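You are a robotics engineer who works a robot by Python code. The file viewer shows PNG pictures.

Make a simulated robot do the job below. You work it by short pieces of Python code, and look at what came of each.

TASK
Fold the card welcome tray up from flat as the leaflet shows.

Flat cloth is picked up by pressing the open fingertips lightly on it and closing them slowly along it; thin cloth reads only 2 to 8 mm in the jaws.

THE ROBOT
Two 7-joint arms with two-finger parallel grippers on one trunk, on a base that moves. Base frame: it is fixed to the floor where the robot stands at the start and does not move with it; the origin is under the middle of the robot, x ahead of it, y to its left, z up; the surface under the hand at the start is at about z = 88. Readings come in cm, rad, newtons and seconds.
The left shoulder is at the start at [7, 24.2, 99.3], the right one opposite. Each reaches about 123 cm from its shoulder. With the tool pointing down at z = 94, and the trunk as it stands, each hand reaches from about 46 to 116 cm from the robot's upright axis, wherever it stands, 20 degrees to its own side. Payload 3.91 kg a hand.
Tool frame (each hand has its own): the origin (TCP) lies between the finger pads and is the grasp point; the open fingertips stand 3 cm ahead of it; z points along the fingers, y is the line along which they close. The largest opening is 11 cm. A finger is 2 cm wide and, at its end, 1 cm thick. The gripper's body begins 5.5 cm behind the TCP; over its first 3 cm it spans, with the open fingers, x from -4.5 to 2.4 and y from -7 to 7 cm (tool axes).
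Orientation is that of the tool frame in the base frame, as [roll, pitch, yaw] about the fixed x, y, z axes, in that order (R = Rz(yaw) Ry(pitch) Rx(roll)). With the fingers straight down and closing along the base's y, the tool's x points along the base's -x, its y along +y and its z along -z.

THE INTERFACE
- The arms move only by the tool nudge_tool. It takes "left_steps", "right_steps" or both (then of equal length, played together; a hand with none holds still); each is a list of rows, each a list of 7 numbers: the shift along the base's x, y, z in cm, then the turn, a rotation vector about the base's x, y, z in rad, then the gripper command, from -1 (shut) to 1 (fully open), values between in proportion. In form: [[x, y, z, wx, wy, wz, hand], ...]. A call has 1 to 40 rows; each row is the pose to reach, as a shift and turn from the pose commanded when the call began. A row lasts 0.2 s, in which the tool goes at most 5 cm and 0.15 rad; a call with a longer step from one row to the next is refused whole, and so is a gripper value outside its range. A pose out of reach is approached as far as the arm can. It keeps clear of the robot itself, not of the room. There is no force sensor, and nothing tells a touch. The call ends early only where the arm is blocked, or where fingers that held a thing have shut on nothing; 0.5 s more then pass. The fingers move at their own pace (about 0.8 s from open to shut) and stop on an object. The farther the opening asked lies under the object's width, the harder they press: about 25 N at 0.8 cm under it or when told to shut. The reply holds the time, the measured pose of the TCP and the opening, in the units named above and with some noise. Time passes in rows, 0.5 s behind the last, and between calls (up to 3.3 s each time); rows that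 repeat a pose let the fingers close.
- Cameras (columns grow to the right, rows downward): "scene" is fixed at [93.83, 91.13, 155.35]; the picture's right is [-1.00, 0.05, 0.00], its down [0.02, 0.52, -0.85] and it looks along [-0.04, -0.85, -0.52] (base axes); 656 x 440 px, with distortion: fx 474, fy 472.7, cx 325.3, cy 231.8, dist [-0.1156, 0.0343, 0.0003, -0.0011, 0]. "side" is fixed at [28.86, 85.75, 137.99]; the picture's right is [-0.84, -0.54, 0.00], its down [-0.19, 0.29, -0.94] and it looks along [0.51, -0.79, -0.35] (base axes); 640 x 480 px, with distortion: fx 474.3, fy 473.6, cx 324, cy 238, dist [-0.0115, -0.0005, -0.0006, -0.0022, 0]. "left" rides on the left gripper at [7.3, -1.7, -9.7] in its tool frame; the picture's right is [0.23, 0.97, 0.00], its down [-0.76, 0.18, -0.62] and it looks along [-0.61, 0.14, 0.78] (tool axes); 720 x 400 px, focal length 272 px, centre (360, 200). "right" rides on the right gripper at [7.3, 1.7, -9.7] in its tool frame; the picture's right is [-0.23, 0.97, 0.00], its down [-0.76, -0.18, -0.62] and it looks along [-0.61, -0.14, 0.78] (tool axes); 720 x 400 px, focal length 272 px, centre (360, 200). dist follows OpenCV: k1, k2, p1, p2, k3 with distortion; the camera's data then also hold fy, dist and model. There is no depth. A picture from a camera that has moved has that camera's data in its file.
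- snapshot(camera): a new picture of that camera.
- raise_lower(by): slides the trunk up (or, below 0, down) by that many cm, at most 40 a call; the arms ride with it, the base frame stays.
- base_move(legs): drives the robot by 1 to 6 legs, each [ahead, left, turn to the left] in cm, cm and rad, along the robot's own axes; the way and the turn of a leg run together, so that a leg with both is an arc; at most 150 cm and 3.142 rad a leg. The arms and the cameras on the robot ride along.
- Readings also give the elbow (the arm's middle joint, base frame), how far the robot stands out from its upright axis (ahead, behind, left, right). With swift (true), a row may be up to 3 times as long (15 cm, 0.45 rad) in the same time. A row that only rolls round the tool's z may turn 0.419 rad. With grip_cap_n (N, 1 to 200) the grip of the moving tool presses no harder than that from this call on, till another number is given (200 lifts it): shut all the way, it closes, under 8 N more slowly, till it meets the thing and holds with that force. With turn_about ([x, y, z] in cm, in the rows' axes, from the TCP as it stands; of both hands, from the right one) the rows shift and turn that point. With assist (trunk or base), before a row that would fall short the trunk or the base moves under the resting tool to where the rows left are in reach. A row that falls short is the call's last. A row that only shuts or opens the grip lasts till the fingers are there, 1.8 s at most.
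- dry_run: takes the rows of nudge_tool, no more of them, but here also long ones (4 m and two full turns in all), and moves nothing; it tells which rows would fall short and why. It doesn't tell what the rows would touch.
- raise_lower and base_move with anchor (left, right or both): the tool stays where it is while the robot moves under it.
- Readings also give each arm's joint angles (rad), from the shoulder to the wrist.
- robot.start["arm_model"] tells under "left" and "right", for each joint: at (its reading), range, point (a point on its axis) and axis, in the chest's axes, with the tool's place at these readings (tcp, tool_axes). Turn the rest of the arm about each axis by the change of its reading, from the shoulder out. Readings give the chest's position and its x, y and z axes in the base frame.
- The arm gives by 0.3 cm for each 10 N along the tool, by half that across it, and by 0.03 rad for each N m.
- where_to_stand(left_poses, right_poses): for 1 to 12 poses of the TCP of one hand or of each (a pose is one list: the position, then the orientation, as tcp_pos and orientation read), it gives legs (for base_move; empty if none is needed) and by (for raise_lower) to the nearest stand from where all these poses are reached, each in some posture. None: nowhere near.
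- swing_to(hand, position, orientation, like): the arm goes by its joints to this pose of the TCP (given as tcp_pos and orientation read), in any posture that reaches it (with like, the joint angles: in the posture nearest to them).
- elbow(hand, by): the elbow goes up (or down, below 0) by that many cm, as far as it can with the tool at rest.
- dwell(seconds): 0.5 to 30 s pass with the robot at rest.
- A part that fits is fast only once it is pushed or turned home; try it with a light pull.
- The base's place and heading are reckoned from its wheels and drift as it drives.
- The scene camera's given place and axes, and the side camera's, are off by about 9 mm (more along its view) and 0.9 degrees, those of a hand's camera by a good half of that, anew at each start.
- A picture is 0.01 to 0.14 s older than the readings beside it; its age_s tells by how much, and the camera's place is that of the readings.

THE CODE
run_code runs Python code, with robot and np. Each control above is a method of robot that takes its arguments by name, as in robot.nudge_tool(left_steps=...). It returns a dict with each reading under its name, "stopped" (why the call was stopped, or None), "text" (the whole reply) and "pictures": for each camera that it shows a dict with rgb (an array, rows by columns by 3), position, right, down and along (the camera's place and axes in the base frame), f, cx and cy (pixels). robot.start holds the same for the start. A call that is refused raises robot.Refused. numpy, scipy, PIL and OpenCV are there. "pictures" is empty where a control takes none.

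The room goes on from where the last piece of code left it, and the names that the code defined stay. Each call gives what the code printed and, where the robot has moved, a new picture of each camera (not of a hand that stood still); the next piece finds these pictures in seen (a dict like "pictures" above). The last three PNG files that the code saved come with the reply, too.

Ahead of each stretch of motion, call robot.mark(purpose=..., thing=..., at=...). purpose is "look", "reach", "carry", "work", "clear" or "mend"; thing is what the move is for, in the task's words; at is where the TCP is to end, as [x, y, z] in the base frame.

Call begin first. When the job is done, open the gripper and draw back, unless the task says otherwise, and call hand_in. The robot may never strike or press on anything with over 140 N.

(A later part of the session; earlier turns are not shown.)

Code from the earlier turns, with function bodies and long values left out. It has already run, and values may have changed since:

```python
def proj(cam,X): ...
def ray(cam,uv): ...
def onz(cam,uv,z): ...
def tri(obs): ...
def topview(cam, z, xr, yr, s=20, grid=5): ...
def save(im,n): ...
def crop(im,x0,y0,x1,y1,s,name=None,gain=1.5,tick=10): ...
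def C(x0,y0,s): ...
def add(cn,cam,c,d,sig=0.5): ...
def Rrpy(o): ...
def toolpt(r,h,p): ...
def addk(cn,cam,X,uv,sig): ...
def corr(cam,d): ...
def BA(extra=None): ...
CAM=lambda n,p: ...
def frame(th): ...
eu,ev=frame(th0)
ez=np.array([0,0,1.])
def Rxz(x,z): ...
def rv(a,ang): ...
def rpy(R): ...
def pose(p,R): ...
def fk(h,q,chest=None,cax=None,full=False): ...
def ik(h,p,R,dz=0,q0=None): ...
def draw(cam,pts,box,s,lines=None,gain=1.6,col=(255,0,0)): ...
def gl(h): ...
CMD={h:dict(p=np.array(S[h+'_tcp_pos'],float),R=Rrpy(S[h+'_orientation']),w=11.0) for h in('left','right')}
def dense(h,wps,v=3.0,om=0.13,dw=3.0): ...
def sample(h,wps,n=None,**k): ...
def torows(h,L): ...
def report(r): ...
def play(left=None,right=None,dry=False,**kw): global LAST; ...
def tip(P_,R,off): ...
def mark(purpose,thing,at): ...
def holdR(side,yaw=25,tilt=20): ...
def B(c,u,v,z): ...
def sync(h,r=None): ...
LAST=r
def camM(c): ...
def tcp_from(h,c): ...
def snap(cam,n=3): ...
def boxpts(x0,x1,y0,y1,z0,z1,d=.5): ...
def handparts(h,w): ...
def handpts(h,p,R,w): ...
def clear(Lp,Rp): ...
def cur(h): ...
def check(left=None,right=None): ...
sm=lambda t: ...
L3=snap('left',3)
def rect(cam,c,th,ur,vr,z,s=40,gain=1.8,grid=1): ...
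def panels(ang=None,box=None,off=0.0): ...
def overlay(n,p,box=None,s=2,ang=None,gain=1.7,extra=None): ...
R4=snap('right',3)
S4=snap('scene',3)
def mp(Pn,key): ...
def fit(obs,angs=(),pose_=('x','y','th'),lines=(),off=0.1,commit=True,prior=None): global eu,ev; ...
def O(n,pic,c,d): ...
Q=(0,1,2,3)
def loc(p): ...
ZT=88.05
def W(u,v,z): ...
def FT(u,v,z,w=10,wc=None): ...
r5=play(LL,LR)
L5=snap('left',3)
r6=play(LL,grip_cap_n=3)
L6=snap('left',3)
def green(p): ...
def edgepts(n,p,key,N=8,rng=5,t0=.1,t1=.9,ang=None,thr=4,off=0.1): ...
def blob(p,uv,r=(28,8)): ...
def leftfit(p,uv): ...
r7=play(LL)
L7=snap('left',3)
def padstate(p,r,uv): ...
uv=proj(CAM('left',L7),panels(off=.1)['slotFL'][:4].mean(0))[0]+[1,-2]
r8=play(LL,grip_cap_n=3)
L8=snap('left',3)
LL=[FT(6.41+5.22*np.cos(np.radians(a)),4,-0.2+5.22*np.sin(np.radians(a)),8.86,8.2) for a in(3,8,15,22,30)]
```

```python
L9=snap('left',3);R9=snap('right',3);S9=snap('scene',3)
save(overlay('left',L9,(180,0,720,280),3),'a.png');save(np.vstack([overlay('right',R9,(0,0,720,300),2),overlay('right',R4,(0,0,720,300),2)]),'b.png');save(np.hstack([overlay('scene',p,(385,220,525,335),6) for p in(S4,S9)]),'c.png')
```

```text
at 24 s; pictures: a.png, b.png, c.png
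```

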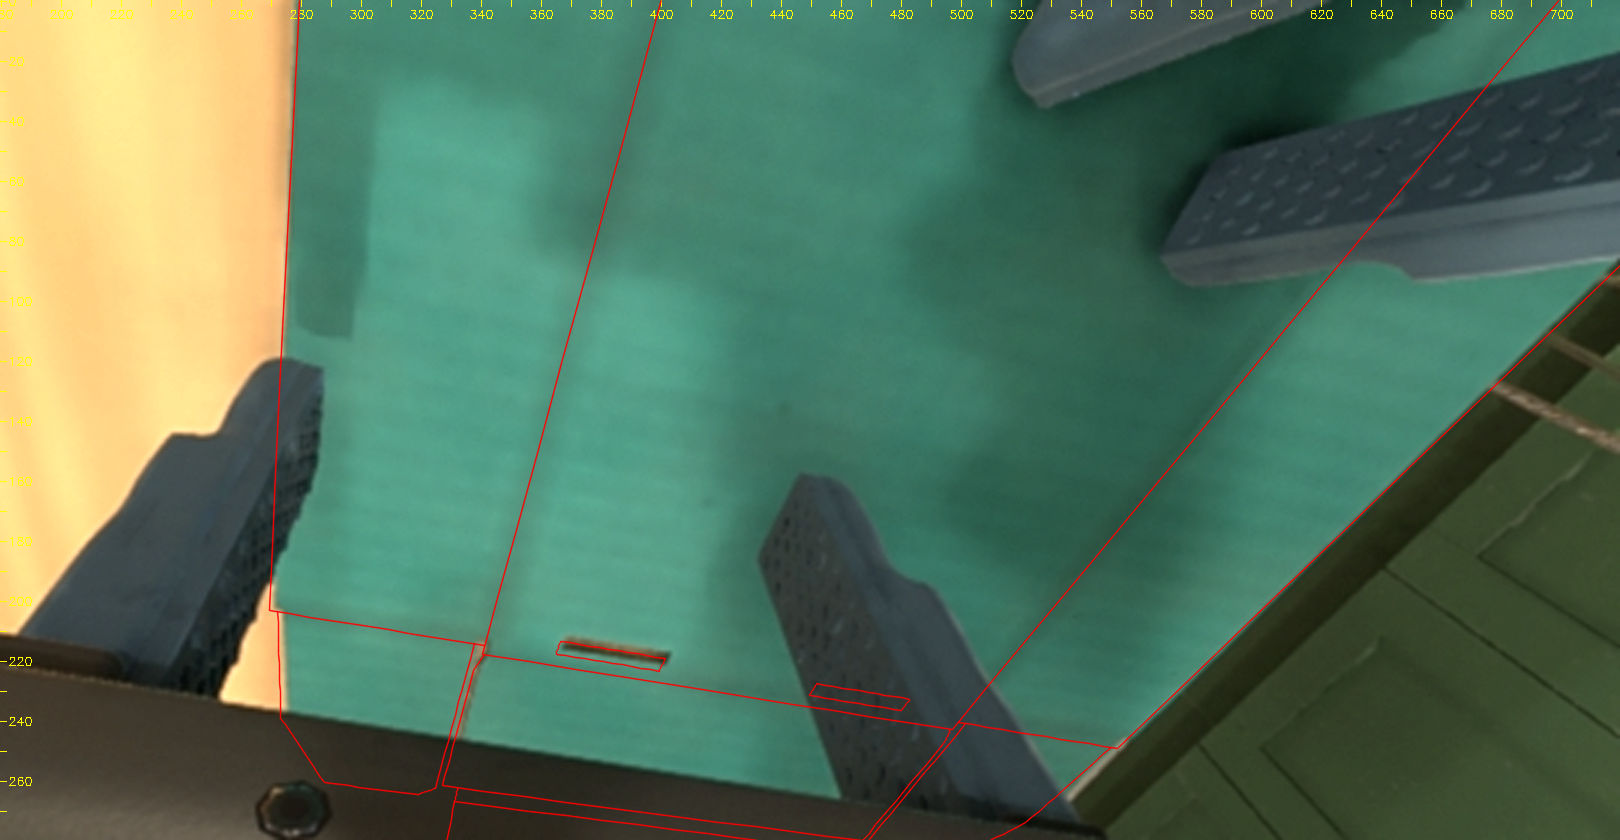

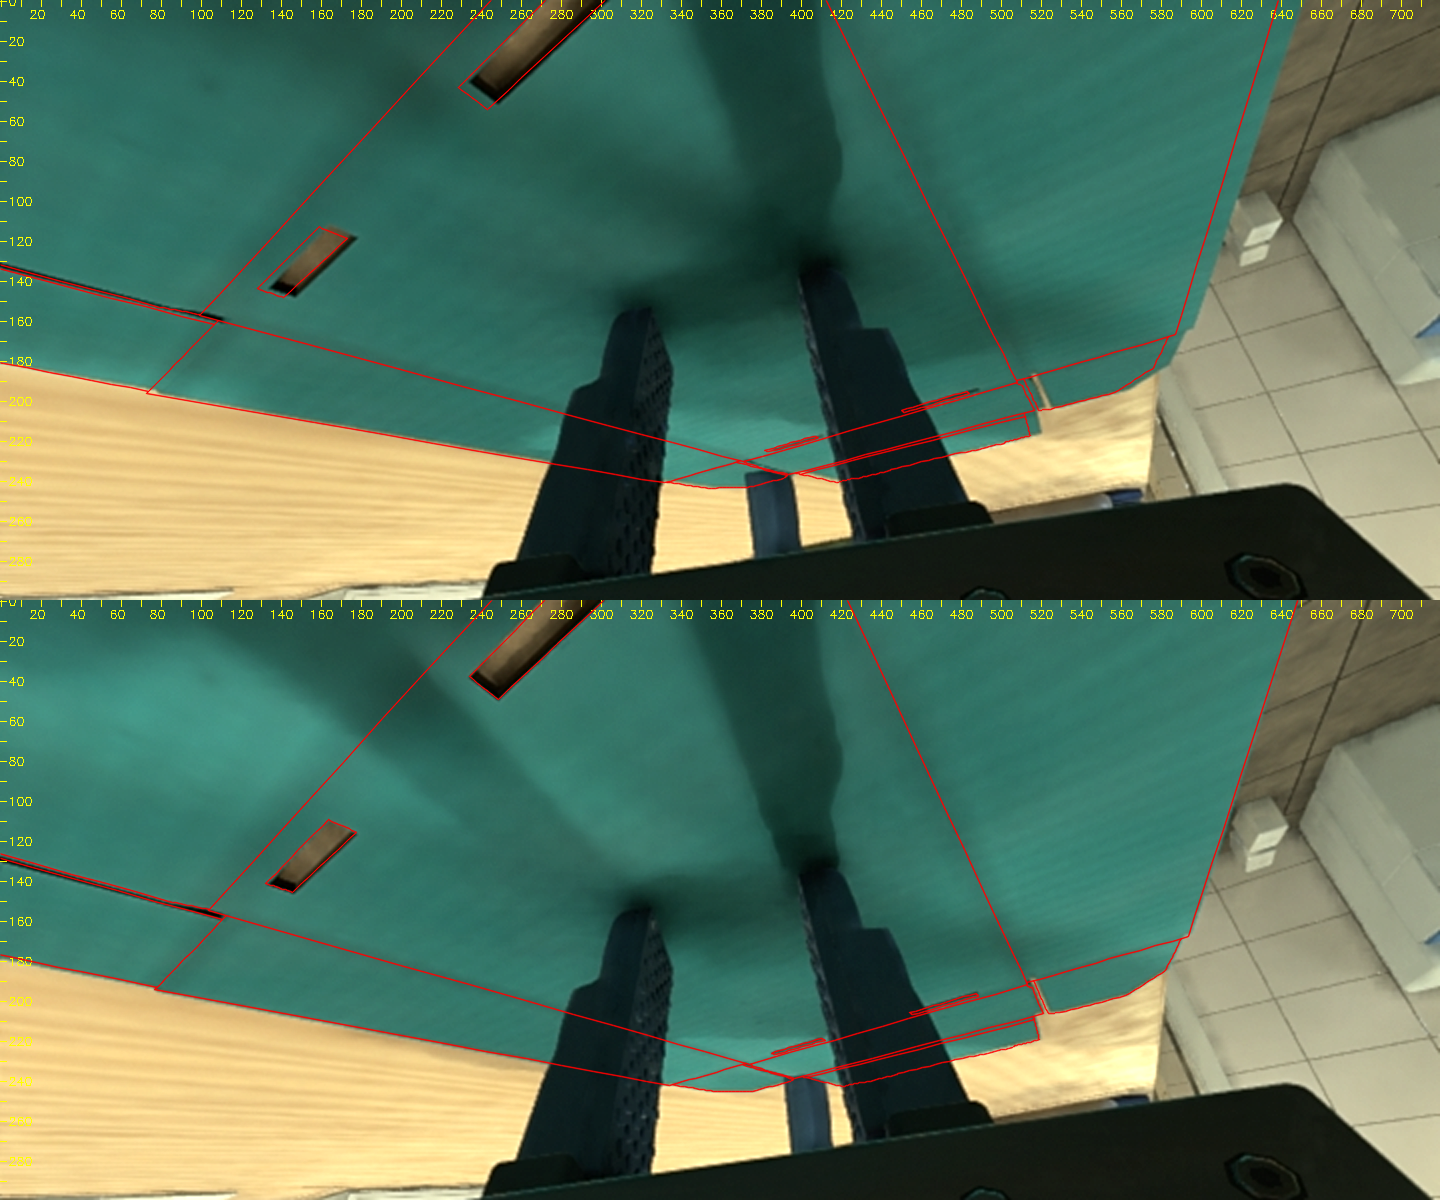

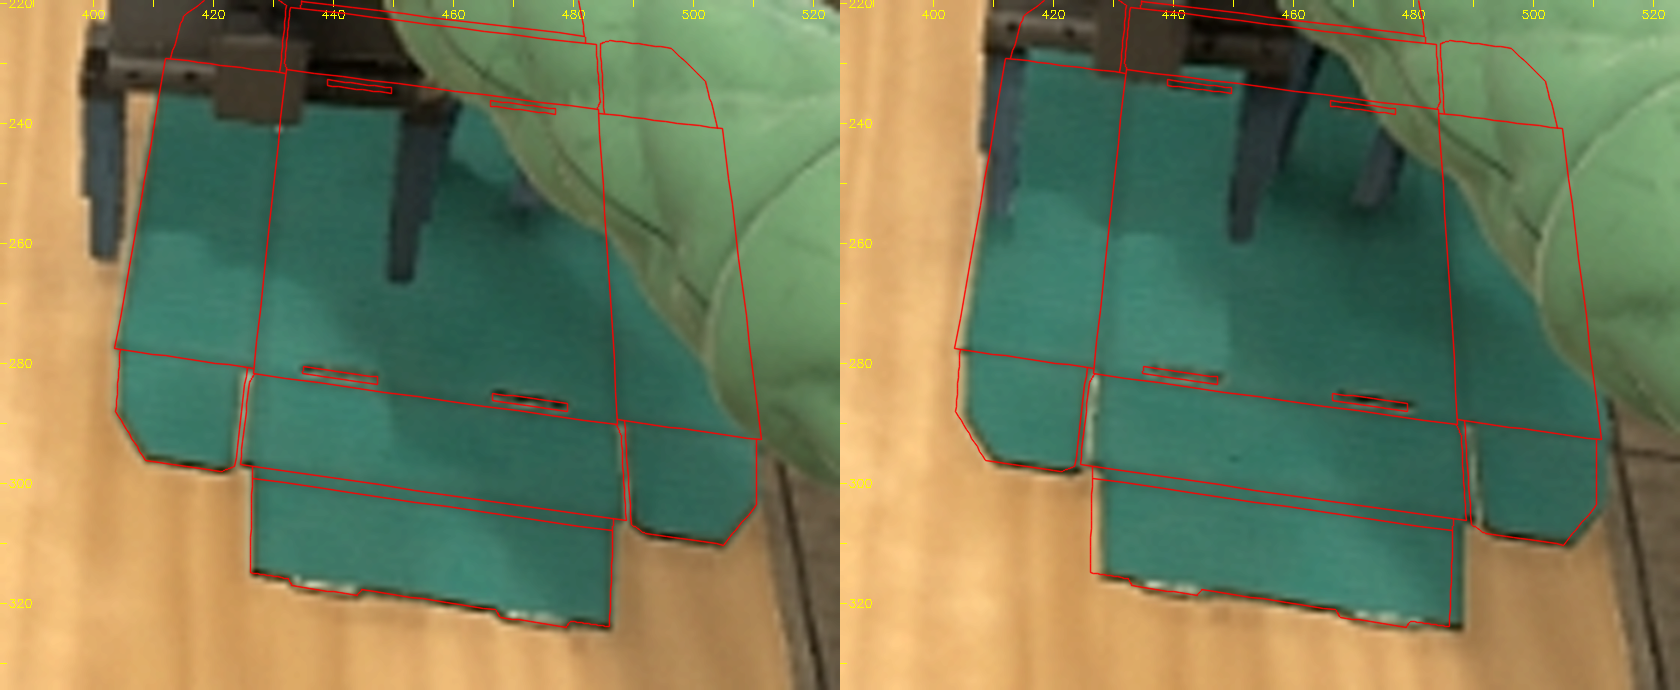

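```python
cl=CAM('left',L3)
print('cabinet floor line',[onz(cl,uv,0).round() for uv in((570,222),(650,115),(716,32))])
def tiltR(x,lean,a):
    a=np.radians(a);return Rxz(x,-ez*np.cos(a)-np.array(lean)*np.sin(a))
PL=[('left',W(-11,7,-1.3),tiltR(-ev,-eu,45),(0,3,3)),('left',W(-5.5,7,2.2),tiltR(-ev,-eu,-30),(0,0,3)),('left',W(-8,7,2.2),tiltR(-ev,-eu,30),(0,0,3)),
 ('right',W(9,-6,0.8),tiltR(-ev,eu,45),(0,-3,3)),('right',W(6.7,-6,2.2),tiltR(-ev,eu,0),(0,0,3)),('right',W(5.5,-6,2.2),tiltR(-ev,eu,-30),(0,0,3)),
 ('left',W(0,20,.8),tiltR(-eu,ev,45),(0,0,3)),('left',W(0,9,3),tiltR(-eu,ev,0),(0,0,3)),('left',W(-8,14,2),tiltR(-eu,ev,0),(0,0,3)),
 ('right',W(0,-20,.8),tiltR(-eu,-ev,45),(0,0,3)),('right',W(0,-9,3),tiltR(-eu,ev,0),(0,0,3)),('right',W(-8,-14,2),tiltR(-eu,ev,0),(0,0,3))]
for dx,dz in((0,12),(0,35),(15,12)):
    print(dx,dz)
    for h,p,R,o in PL:
        q,m,e=ik(h,tip(p-1.3*eu,R,o)+[dx,0,0],R,dz,LAST[h+'_joint angles']);print(h,q.round(2),round(m,2),(e-[dx,0,0]).round(0))
```

```text
cabinet floor line [array([-32., 155.,   0.]), array([-55.,  90.,   0.]), array([-68.,  59.,   0.])]
0 12
left [ 1.67  0.8  -1.9   2.66 -2.56  1.46  0.14] -0.15 [ 47.  61. 114.]
left [ 1.89  0.57 -1.99  2.03 -0.96  1.5  -0.56] 0.48 [ 53.  50. 125.]
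left [ 1.78  0.79 -1.84  2.56 -2.13  1.36  0.02] -0.05 [ 47.  60. 119.]
right [ 1.08  0.57 -1.    1.77 -1.09  2.01 -3.08] -0.08 [ 50. -51.  91.]
right [ 1.63  0.71 -1.62  2.11 -1.54  1.54 -3.04] -0.03 [ 50. -57. 114.]
right [ 2.02  0.56 -2.08  2.33 -1.96  1.36 -2.62] 0.18 [ 51. -50. 130.]
left [ 0.86  0.98 -0.82  2.02 -1.21  1.38 -2.54] 0.47 [33. 68. 92.]
left [ 1.86  0.69 -1.86  2.16 -1.44  1.37 -2.  ] 0.35 [ 50.  56. 123.]
left [ 1.85  0.87 -1.86  2.33 -1.49  1.39 -1.99] 0.18 [ 44.  63. 121.]
right [ 1.26  1.38 -1.41  2.44 -1.49  0.76 -1.91] 0.07 [ 21. -77. 108.]
right [ 1.87  0.74 -1.86  2.27 -1.45  1.36 -1.37] 0.24 [ 48. -58. 123.]
right [ 1.86  0.81 -1.86  2.48 -1.5   1.37 -1.23] 0.04 [ 45. -61. 122.]
0 35
left [ 1.51  0.61 -2.37  2.43 -3.09  1.36  0.44] -0.22 [ 53.  53. 129.]
left [ 1.48  0.55 -1.96  1.91 -1.33  1.44 -0.55] 0.56 [ 55.  50. 128.]
left [ 1.31  0.77 -1.96  2.41 -2.67  1.33  0.02] 0.11 [ 47.  59. 122.]
right [ 0.76  0.5  -0.94  1.63 -1.48  2.01 -3.35] -0.34 [ 42. -48. 101.]
right [ 1.73  0.54 -2.23  2.02 -1.7   1.   -2.96] 0.04 [ 55. -49. 140.]
right [ 1.57  0.54 -2.14  2.2  -2.41  1.39 -2.54] 0.32 [ 55. -49. 132.]
left [ 0.46  0.82 -0.68  1.86 -1.49  1.38 -2.78] 0.22 [ 27.  62. 101.]
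left [ 1.42  0.67 -1.84  2.07 -1.85  1.31 -1.97] 0.44 [ 51.  55. 127.]
left [ 1.36  0.84 -1.84  2.23 -1.95  1.33 -1.97] 0.29 [ 45.  62. 125.]
right [ 0.88  1.26 -1.5   2.25 -1.8   0.51 -2.01] 0.27 [ 23. -75. 122.]
right [ 1.4   0.72 -1.84  2.18 -1.91  1.34 -1.35] 0.33 [ 49. -57. 126.]
right [ 1.33  0.8  -1.87  2.36 -2.03  1.37 -1.24] 0.16 [ 46. -61. 124.]
15 12
left [ 1.6   0.84 -1.77  2.37 -2.47  1.25 -0.13] 0.14 [ 31.  62. 112.]
left [ 1.9   0.45 -2.06  1.66 -0.92  1.59 -0.82] 0.42 [ 40.  45. 126.]
left [ 1.7   0.79 -1.76  2.26 -2.07  1.27 -0.27] 0.25 [ 33.  60. 116.]
right [ 1.16  0.4  -0.95  1.33 -1.25  2.18 -3.31] -0.31 [ 40. -42.  93.]
right [ 1.58  0.61 -1.56  1.75 -1.56  1.58 -3.29] -0.29 [ 39. -52. 112.]
right [ 2.09  0.47 -2.23  2.01 -1.87  1.12 -2.84] 0.16 [ 36. -46. 134.]
left [ 1.01  0.78 -0.87  1.64 -1.24  1.51 -2.67] 0.33 [27. 60. 92.]
left [ 1.82  0.6  -1.85  1.81 -1.41  1.39 -2.25] 0.62 [ 38.  52. 122.]
left [ 1.82  0.77 -1.86  2.   -1.45  1.39 -2.23] 0.52 [ 32.  59. 120.]
right [ 1.27  1.18 -1.36  2.12 -1.37  0.85 -2.06] 0.39 [ 15. -73. 105.]
right [ 1.84  0.66 -1.86  1.94 -1.42  1.38 -1.63] 0.58 [ 36. -54. 122.]
right [ 1.84  0.76 -1.86  2.16 -1.47  1.38 -1.51] 0.35 [ 32. -59. 121.]
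at 24 s; pictures: none, as the robot has not moved
```

```python
mark('reach','near long wall of the tray',CMD['left']['p'])
r10=robot.base_move(legs=[[-17,0,0]],anchor='both');LAST=r10;print(r10['text']);report(r10)
```

```text
time: 28.5
left_tcp_pos: [66.65, 1.03, 93.89]
left_orientation: [3.109, 0.002, -1.844]
left_gripper_width: 8.12
left_joint angles: [1.637, 0.44, -1.627, 1.55, -1.494, 1.564, -0.737]
left_elbow: [40.61, 43.92, 114.64]
right_tcp_pos: [55.87, -4.55, 91.32]
right_orientation: [3.141, 0.529, -2.25]
right_gripper_width: 3.42
right_joint angles: [1.557, 0.761, -1.618, 2.058, -1.848, 1.04, -2.665]
right_elbow: [31.88, -58.75, 110.49]
trunk travel left (down, up): [-56.1, 37.9]
robot x, y, heading: [-17.29, -0.08, -0.0]
stands out: [89.8, 27.0, 52.0, 67.0]
chest position: [-15.83, -0.18, 111.5]
chest axes: [[1.0, 0.0, -0.0089], [0.0, 1.0, 0.0008], [0.0089, -0.0008, 1.0]]
left [66.65, 1.03, 93.89] err(u,v,z) [0.07 0.05 0.28] rot [ 0.002 -0.002  0.006] w 8.12 q [ 1.64  0.44 -1.63  1.55 -1.49  1.56 -0.74] elb [ 41.  44. 115.]
right [55.87, -4.55, 91.32] err(u,v,z) [ 0.02 -0.06  0.49] rot [ 0.005 -0.002  0.006] w 3.42 q [ 1.56  0.76 -1.62  2.06 -1.85  1.04 -2.66] elb [ 32. -59. 110.]
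t 28.5 stopped None
at 29 s; pictures: scene, side
```

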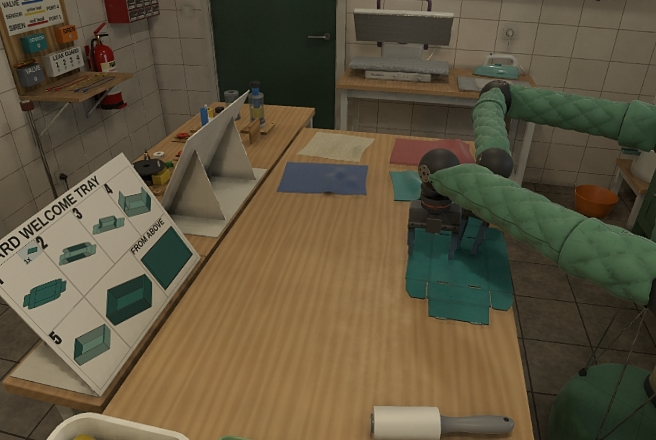

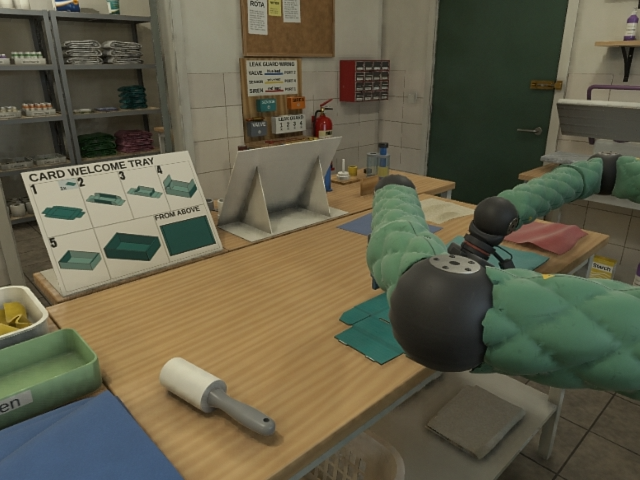

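```python
L10=snap('left',2);R10=snap('right',2);S10=snap('scene',2)
save(np.vstack([overlay('left',L10,(0,0,720,300),2),overlay('right',R10,(0,0,720,300),2)]),'a.png');save(overlay('scene',S10,(385,200,535,345),7),'b.png')
for n,p,uvs in(('left',L3,[(556,0),(520,110),(497,183)]),('scene',S10,[(498,230),(527,392)]),('right',R10,[(578,195),(575,240)])):
    print(n,[loc(onz(CAM(n,p),uv,ZT)) for uv in uvs])
print(tcp_from('left',L10)[0]-CMD['left']['p'],tcp_from('right',R10)[0]-CMD['right']['p'])
```

```text
left [array([-11.4 ,   7.08,   0.  ]), array([-11.82,  16.43,   0.  ]), array([-12.37,  25.91,   0.  ])]
scene [array([-10.56, -15.93,   0.  ]), array([-12.75,  37.78,   0.  ])]
right [array([-11.97,  19.49,   0.  ]), array([-14.13,  60.68,   0.  ])]
[0.026 0.091 0.198] [ 0.105 -0.016  0.545]
at 29 s; pictures: a.png, b.png
```

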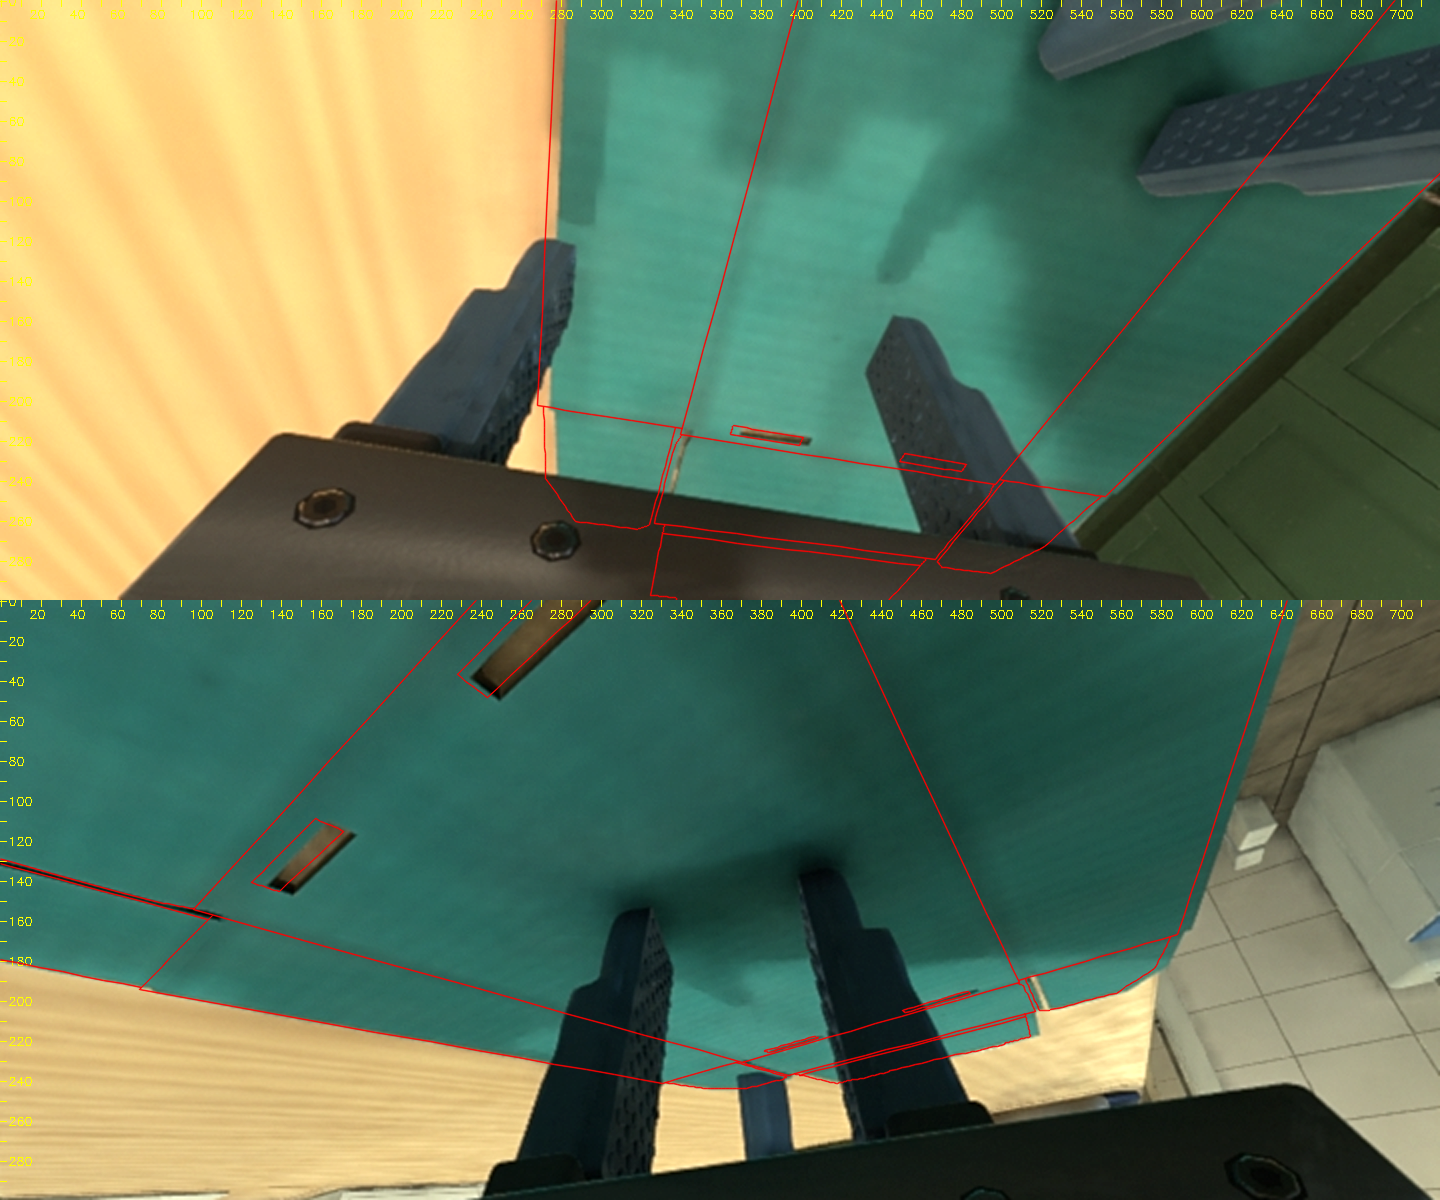

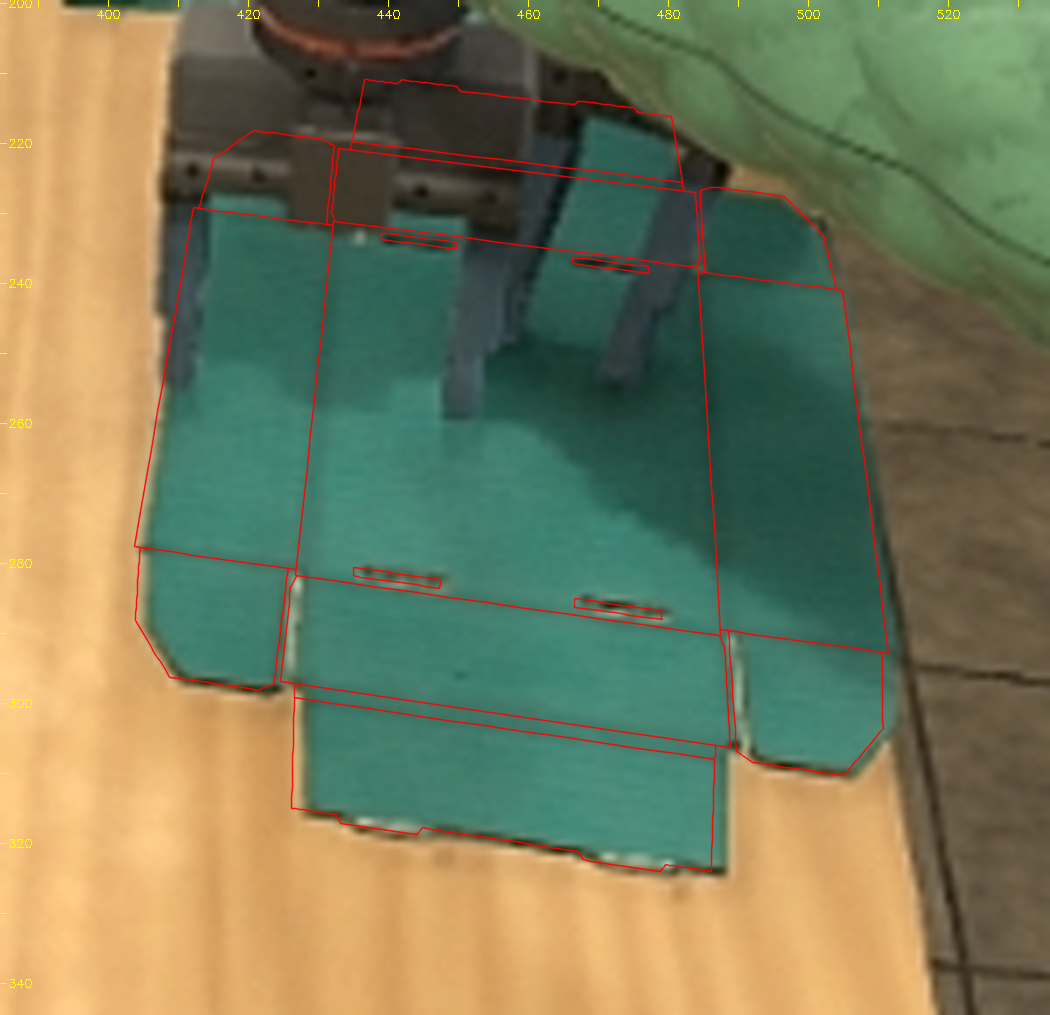

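```python
osn=O('scene',S10,C(385,200,7),{('iL',1):(303,809),('iL',10):(726,872),('slotFL',Q):(404,575),('slotNL',Q):(627,607)})
orr=O('right',R10,C(0,0,2),{('slotFR',Q):(312,260),('slotNR',0):(499,101),('slotNR',3):(470,77),('wN',1):(1195,329)})
ol=[('left',L10,('slotFL',Q),blob(L10,(387,217)))]
fit(osn,commit=False);fit(osn+orr+ol)
CMD['left']['p']=CMD['left']['p']+np.array([0.03,.06,.22]);CMD['left']['R']=rv(ez,.3)@CMD['left']['R']
def NT(u,v,z,a,w,sp=3.0):
    R=tiltR(-ev,-eu,a);return (tip(W(u,v,z),R,(0,w/2,3)),R,w,sp)
VL=7.5
LL=sample('left',[NT(-3,9,6,8,6),NT(-11,9,5.5,28,5),NT(-14,VL+.5,2,42,4.5,2.2),NT(-13.3,VL,-1.0,47,4.5,1.5)])
check(LL);play(LL,dry=True)
fold=[NT(-11.75,VL,-.9,47,4.5,.8),NT(-11.7,VL,.1,47,4.5,.6),NT(-10.8,VL,1.25,45,4.5,.8),NT(-8.8,VL,2.2,32,4.5,.8),NT(-7,VL,2.7,12,4.5,.8),NT(-5.5,VL,2.7,0,4.5,.6)]
check([f[:3] for f in fold])
```

```text
c [58.907 -1.048 88.15 ] th -15.49 {} {} res [ 0.3 -0.  -0.5 -0.5  0.3  0.6 -0.1  0.2]
c [58.964 -0.823 88.15 ] th -15.35 {} {} res [ 0.7  1.4  0.   0.8  0.5  1.7  0.1  1.2 -1.  -0.   0.  -0.6 -0.1 -0.  -2.2  0.7 -0.3  1.5]
hand gap [4.6 5.5 6.5 6.4 5.6 5.5 6.8 7.  8.1 8.4 8.2 7.9]
lowest [np.float64(-1.71), np.float64(-0.32)]
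12 rows; every row is in reach
hand gap [6.9 7.2 6.6 3.1 2.2 2.9]
lowest [np.float64(-1.61), np.float64(-0.32)]
at 29 s; pictures: scene, side
```

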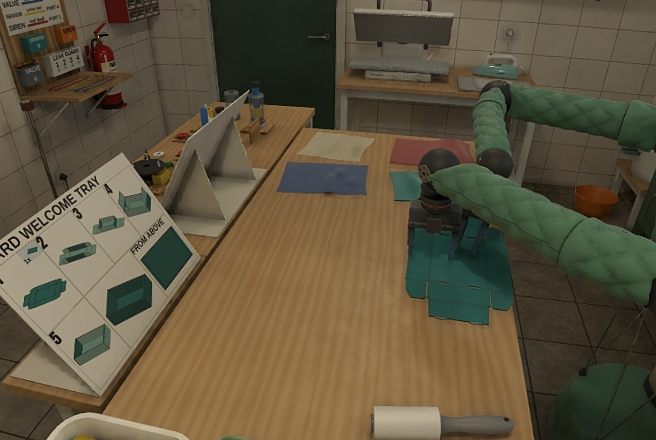

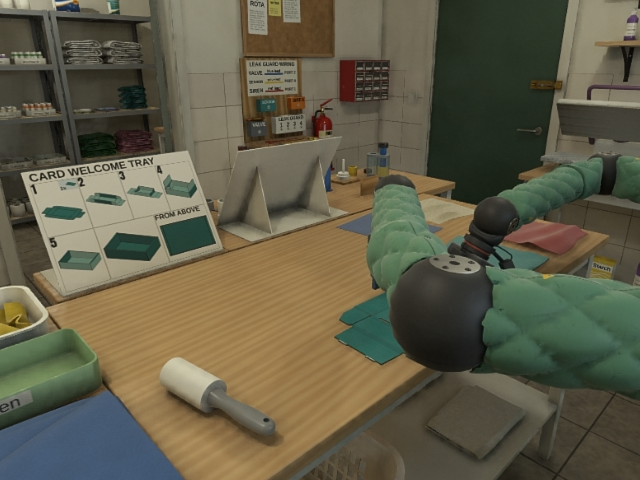

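```python
mark('reach','near long wall of the tray',LL[-1][0])
r11=play(LL,grip_cap_n=15)
L11=snap('left',2);R11=snap('right',2)
save(np.vstack([overlay('left',L11,(0,0,720,300),2),overlay('right',R11,(0,0,720,300),2)]),'a.png')
pl,Rl=tcp_from('left',L11);print(loc(pl+Rl@[0,2.25,3]),pl-CMD['left']['p'])
print([loc(onz(CAM('left',L3),uv,ZT)) for uv in[(556,0),(520,110)]])
```

```text
left [47.49, 9.96, 90.67] err(u,v,z) [ 0.04 -0.14 -0.07] rot [-0.    -0.001 -0.001] w 4.54 q [ 1.52  0.87 -1.7   2.4  -2.54  1.29 -0.14] elb [ 28.  63. 109.]
right [55.88, -4.26, 91.37] err(u,v,z) [-0.05  0.22  0.54] rot [ 0.005 -0.002  0.006] w 3.42 q [ 1.56  0.76 -1.62  2.06 -1.85  1.04 -2.66] elb [ 32. -59. 110.]
t 31.9 stopped None
[-13.33   7.47  -1.08] [-0.052 -0.016 -0.084]
[array([-11.11,   7.04,   0.  ]), array([-11.44,  16.4 ,   0.  ])]
at 32 s; pictures: scene, left, side, a.png
```

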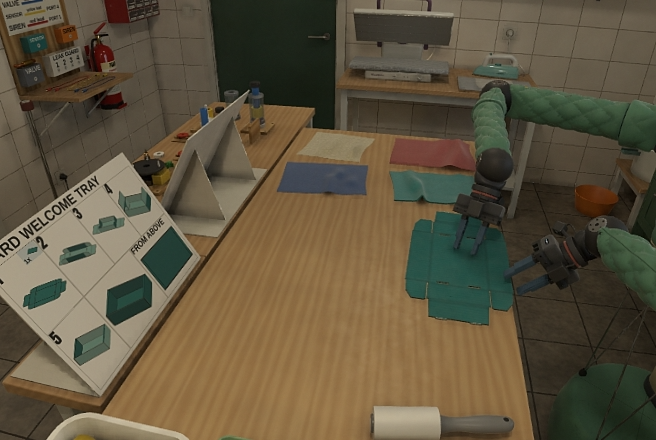

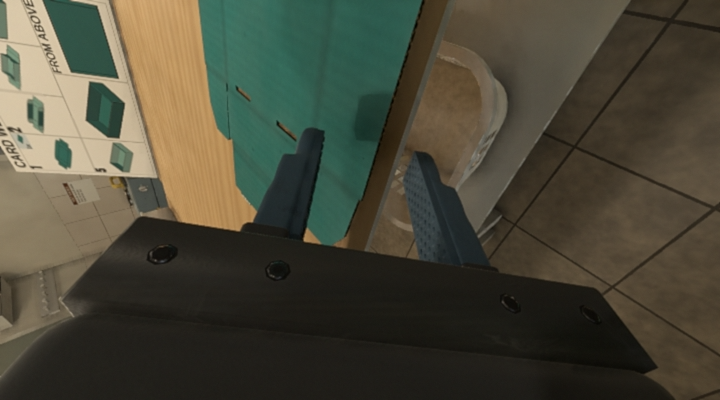

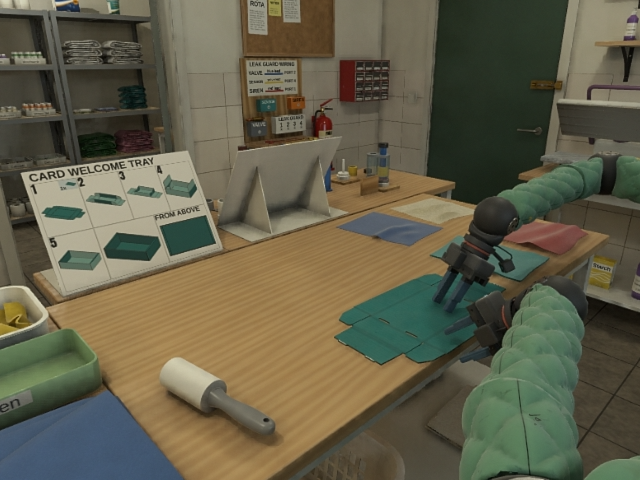

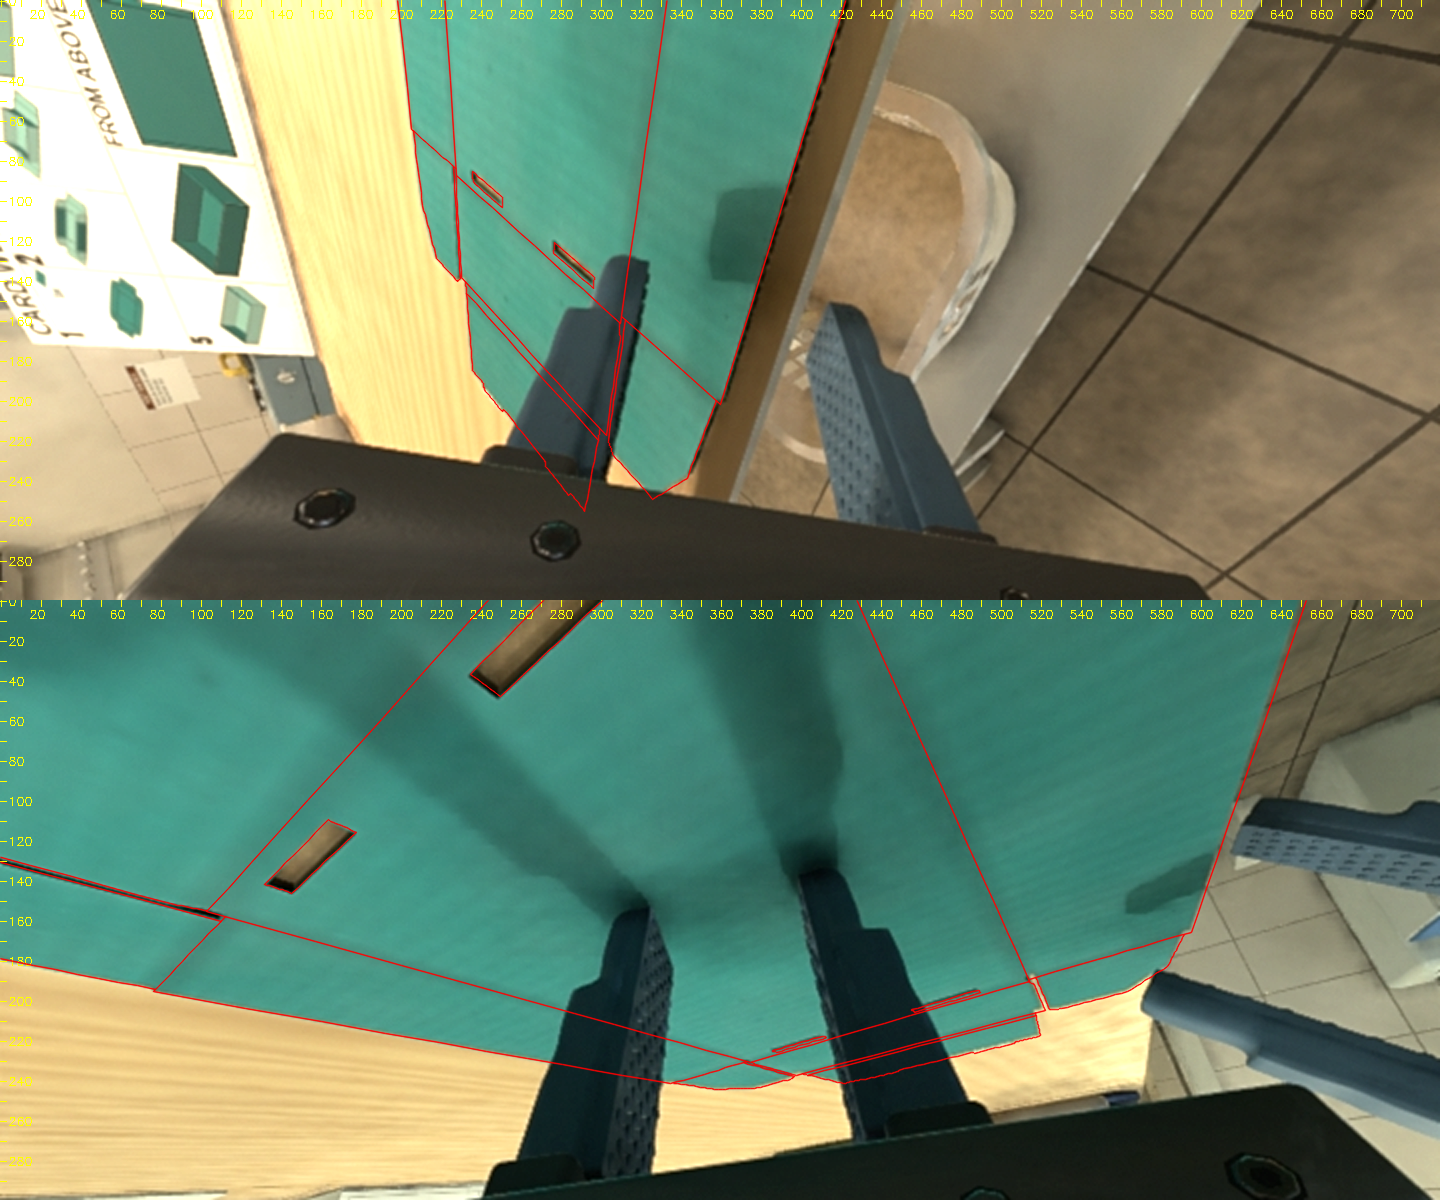

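```python
LL=[NT(*a)[:3] for a in[(-12.4,VL,-1.0,47,4.5),(-11.7,VL,-.9,47,4.5),(-11.47,VL,-.55,47,4.5),(-11.45,VL,-.05,47,4.5),(-11.3,VL,.45,47,4.5),(-10.8,VL,1.0,47,4.5),(-10.1,VL,1.45,45,4.5),(-9.4,VL,1.85,42,4.5),(-8.7,VL,2.15,37,4.5)]]
mark('work','near long wall of the tray',LL[-1][0])
r12=play(LL)
```

```text
left [52.44, 8.78, 93.85] err(u,v,z) [-0.13  0.03 -0.1 ] rot [ 0.006  0.003 -0.004] w 4.64 q [ 1.62  0.8  -1.66  2.25 -2.2   1.28 -0.29] elb [ 30.  61. 113.]
right [55.88, -4.38, 91.52] err(u,v,z) [-0.02  0.11  0.69] rot [ 0.011 -0.001  0.007] w 3.37 q [ 1.56  0.76 -1.62  2.06 -1.84  1.04 -2.66] elb [ 32. -59. 111.]
t 34.1 stopped None
at 34 s; pictures: scene, left, side
```

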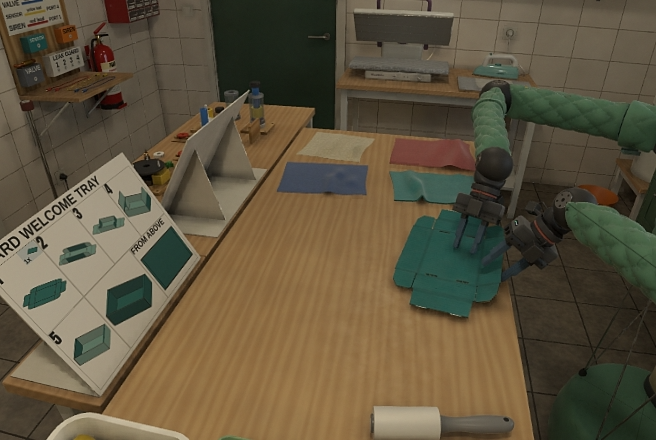

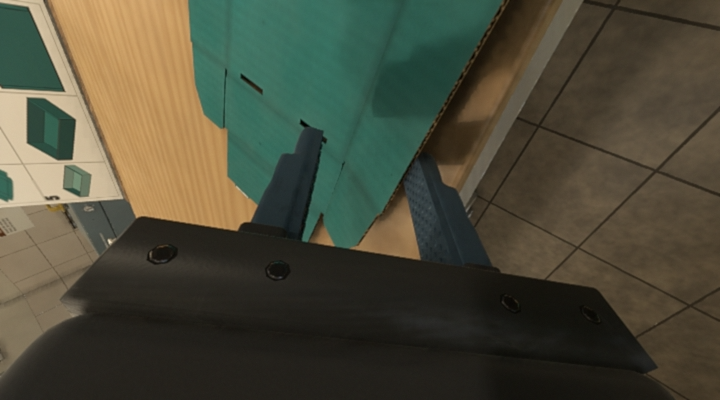

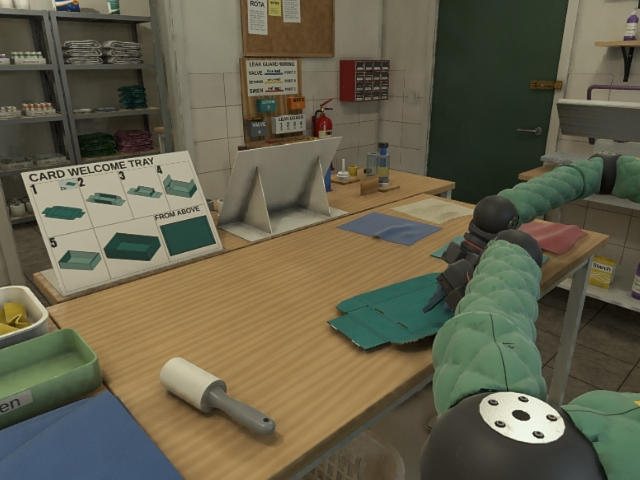

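```python
def shots(n=2,cams=('left','right','scene','side')):
    global PIC
    PIC={k:snap(k,n) for k in cams};return PIC
P12=shots()
save(np.vstack([crop(PIC['left']['rgb'],0,0,720,300,2,gain=1.8),crop(PIC['right']['rgb'],0,0,720,300,2,gain=1.8)]),'a.png')
crop(PIC['scene']['rgb'],385,200,535,335,8,'b.png');crop(PIC['side']['rgb'],320,255,480,365,8,'c.png')
```

```text
at 34 s; pictures: a.png, b.png, c.png
```

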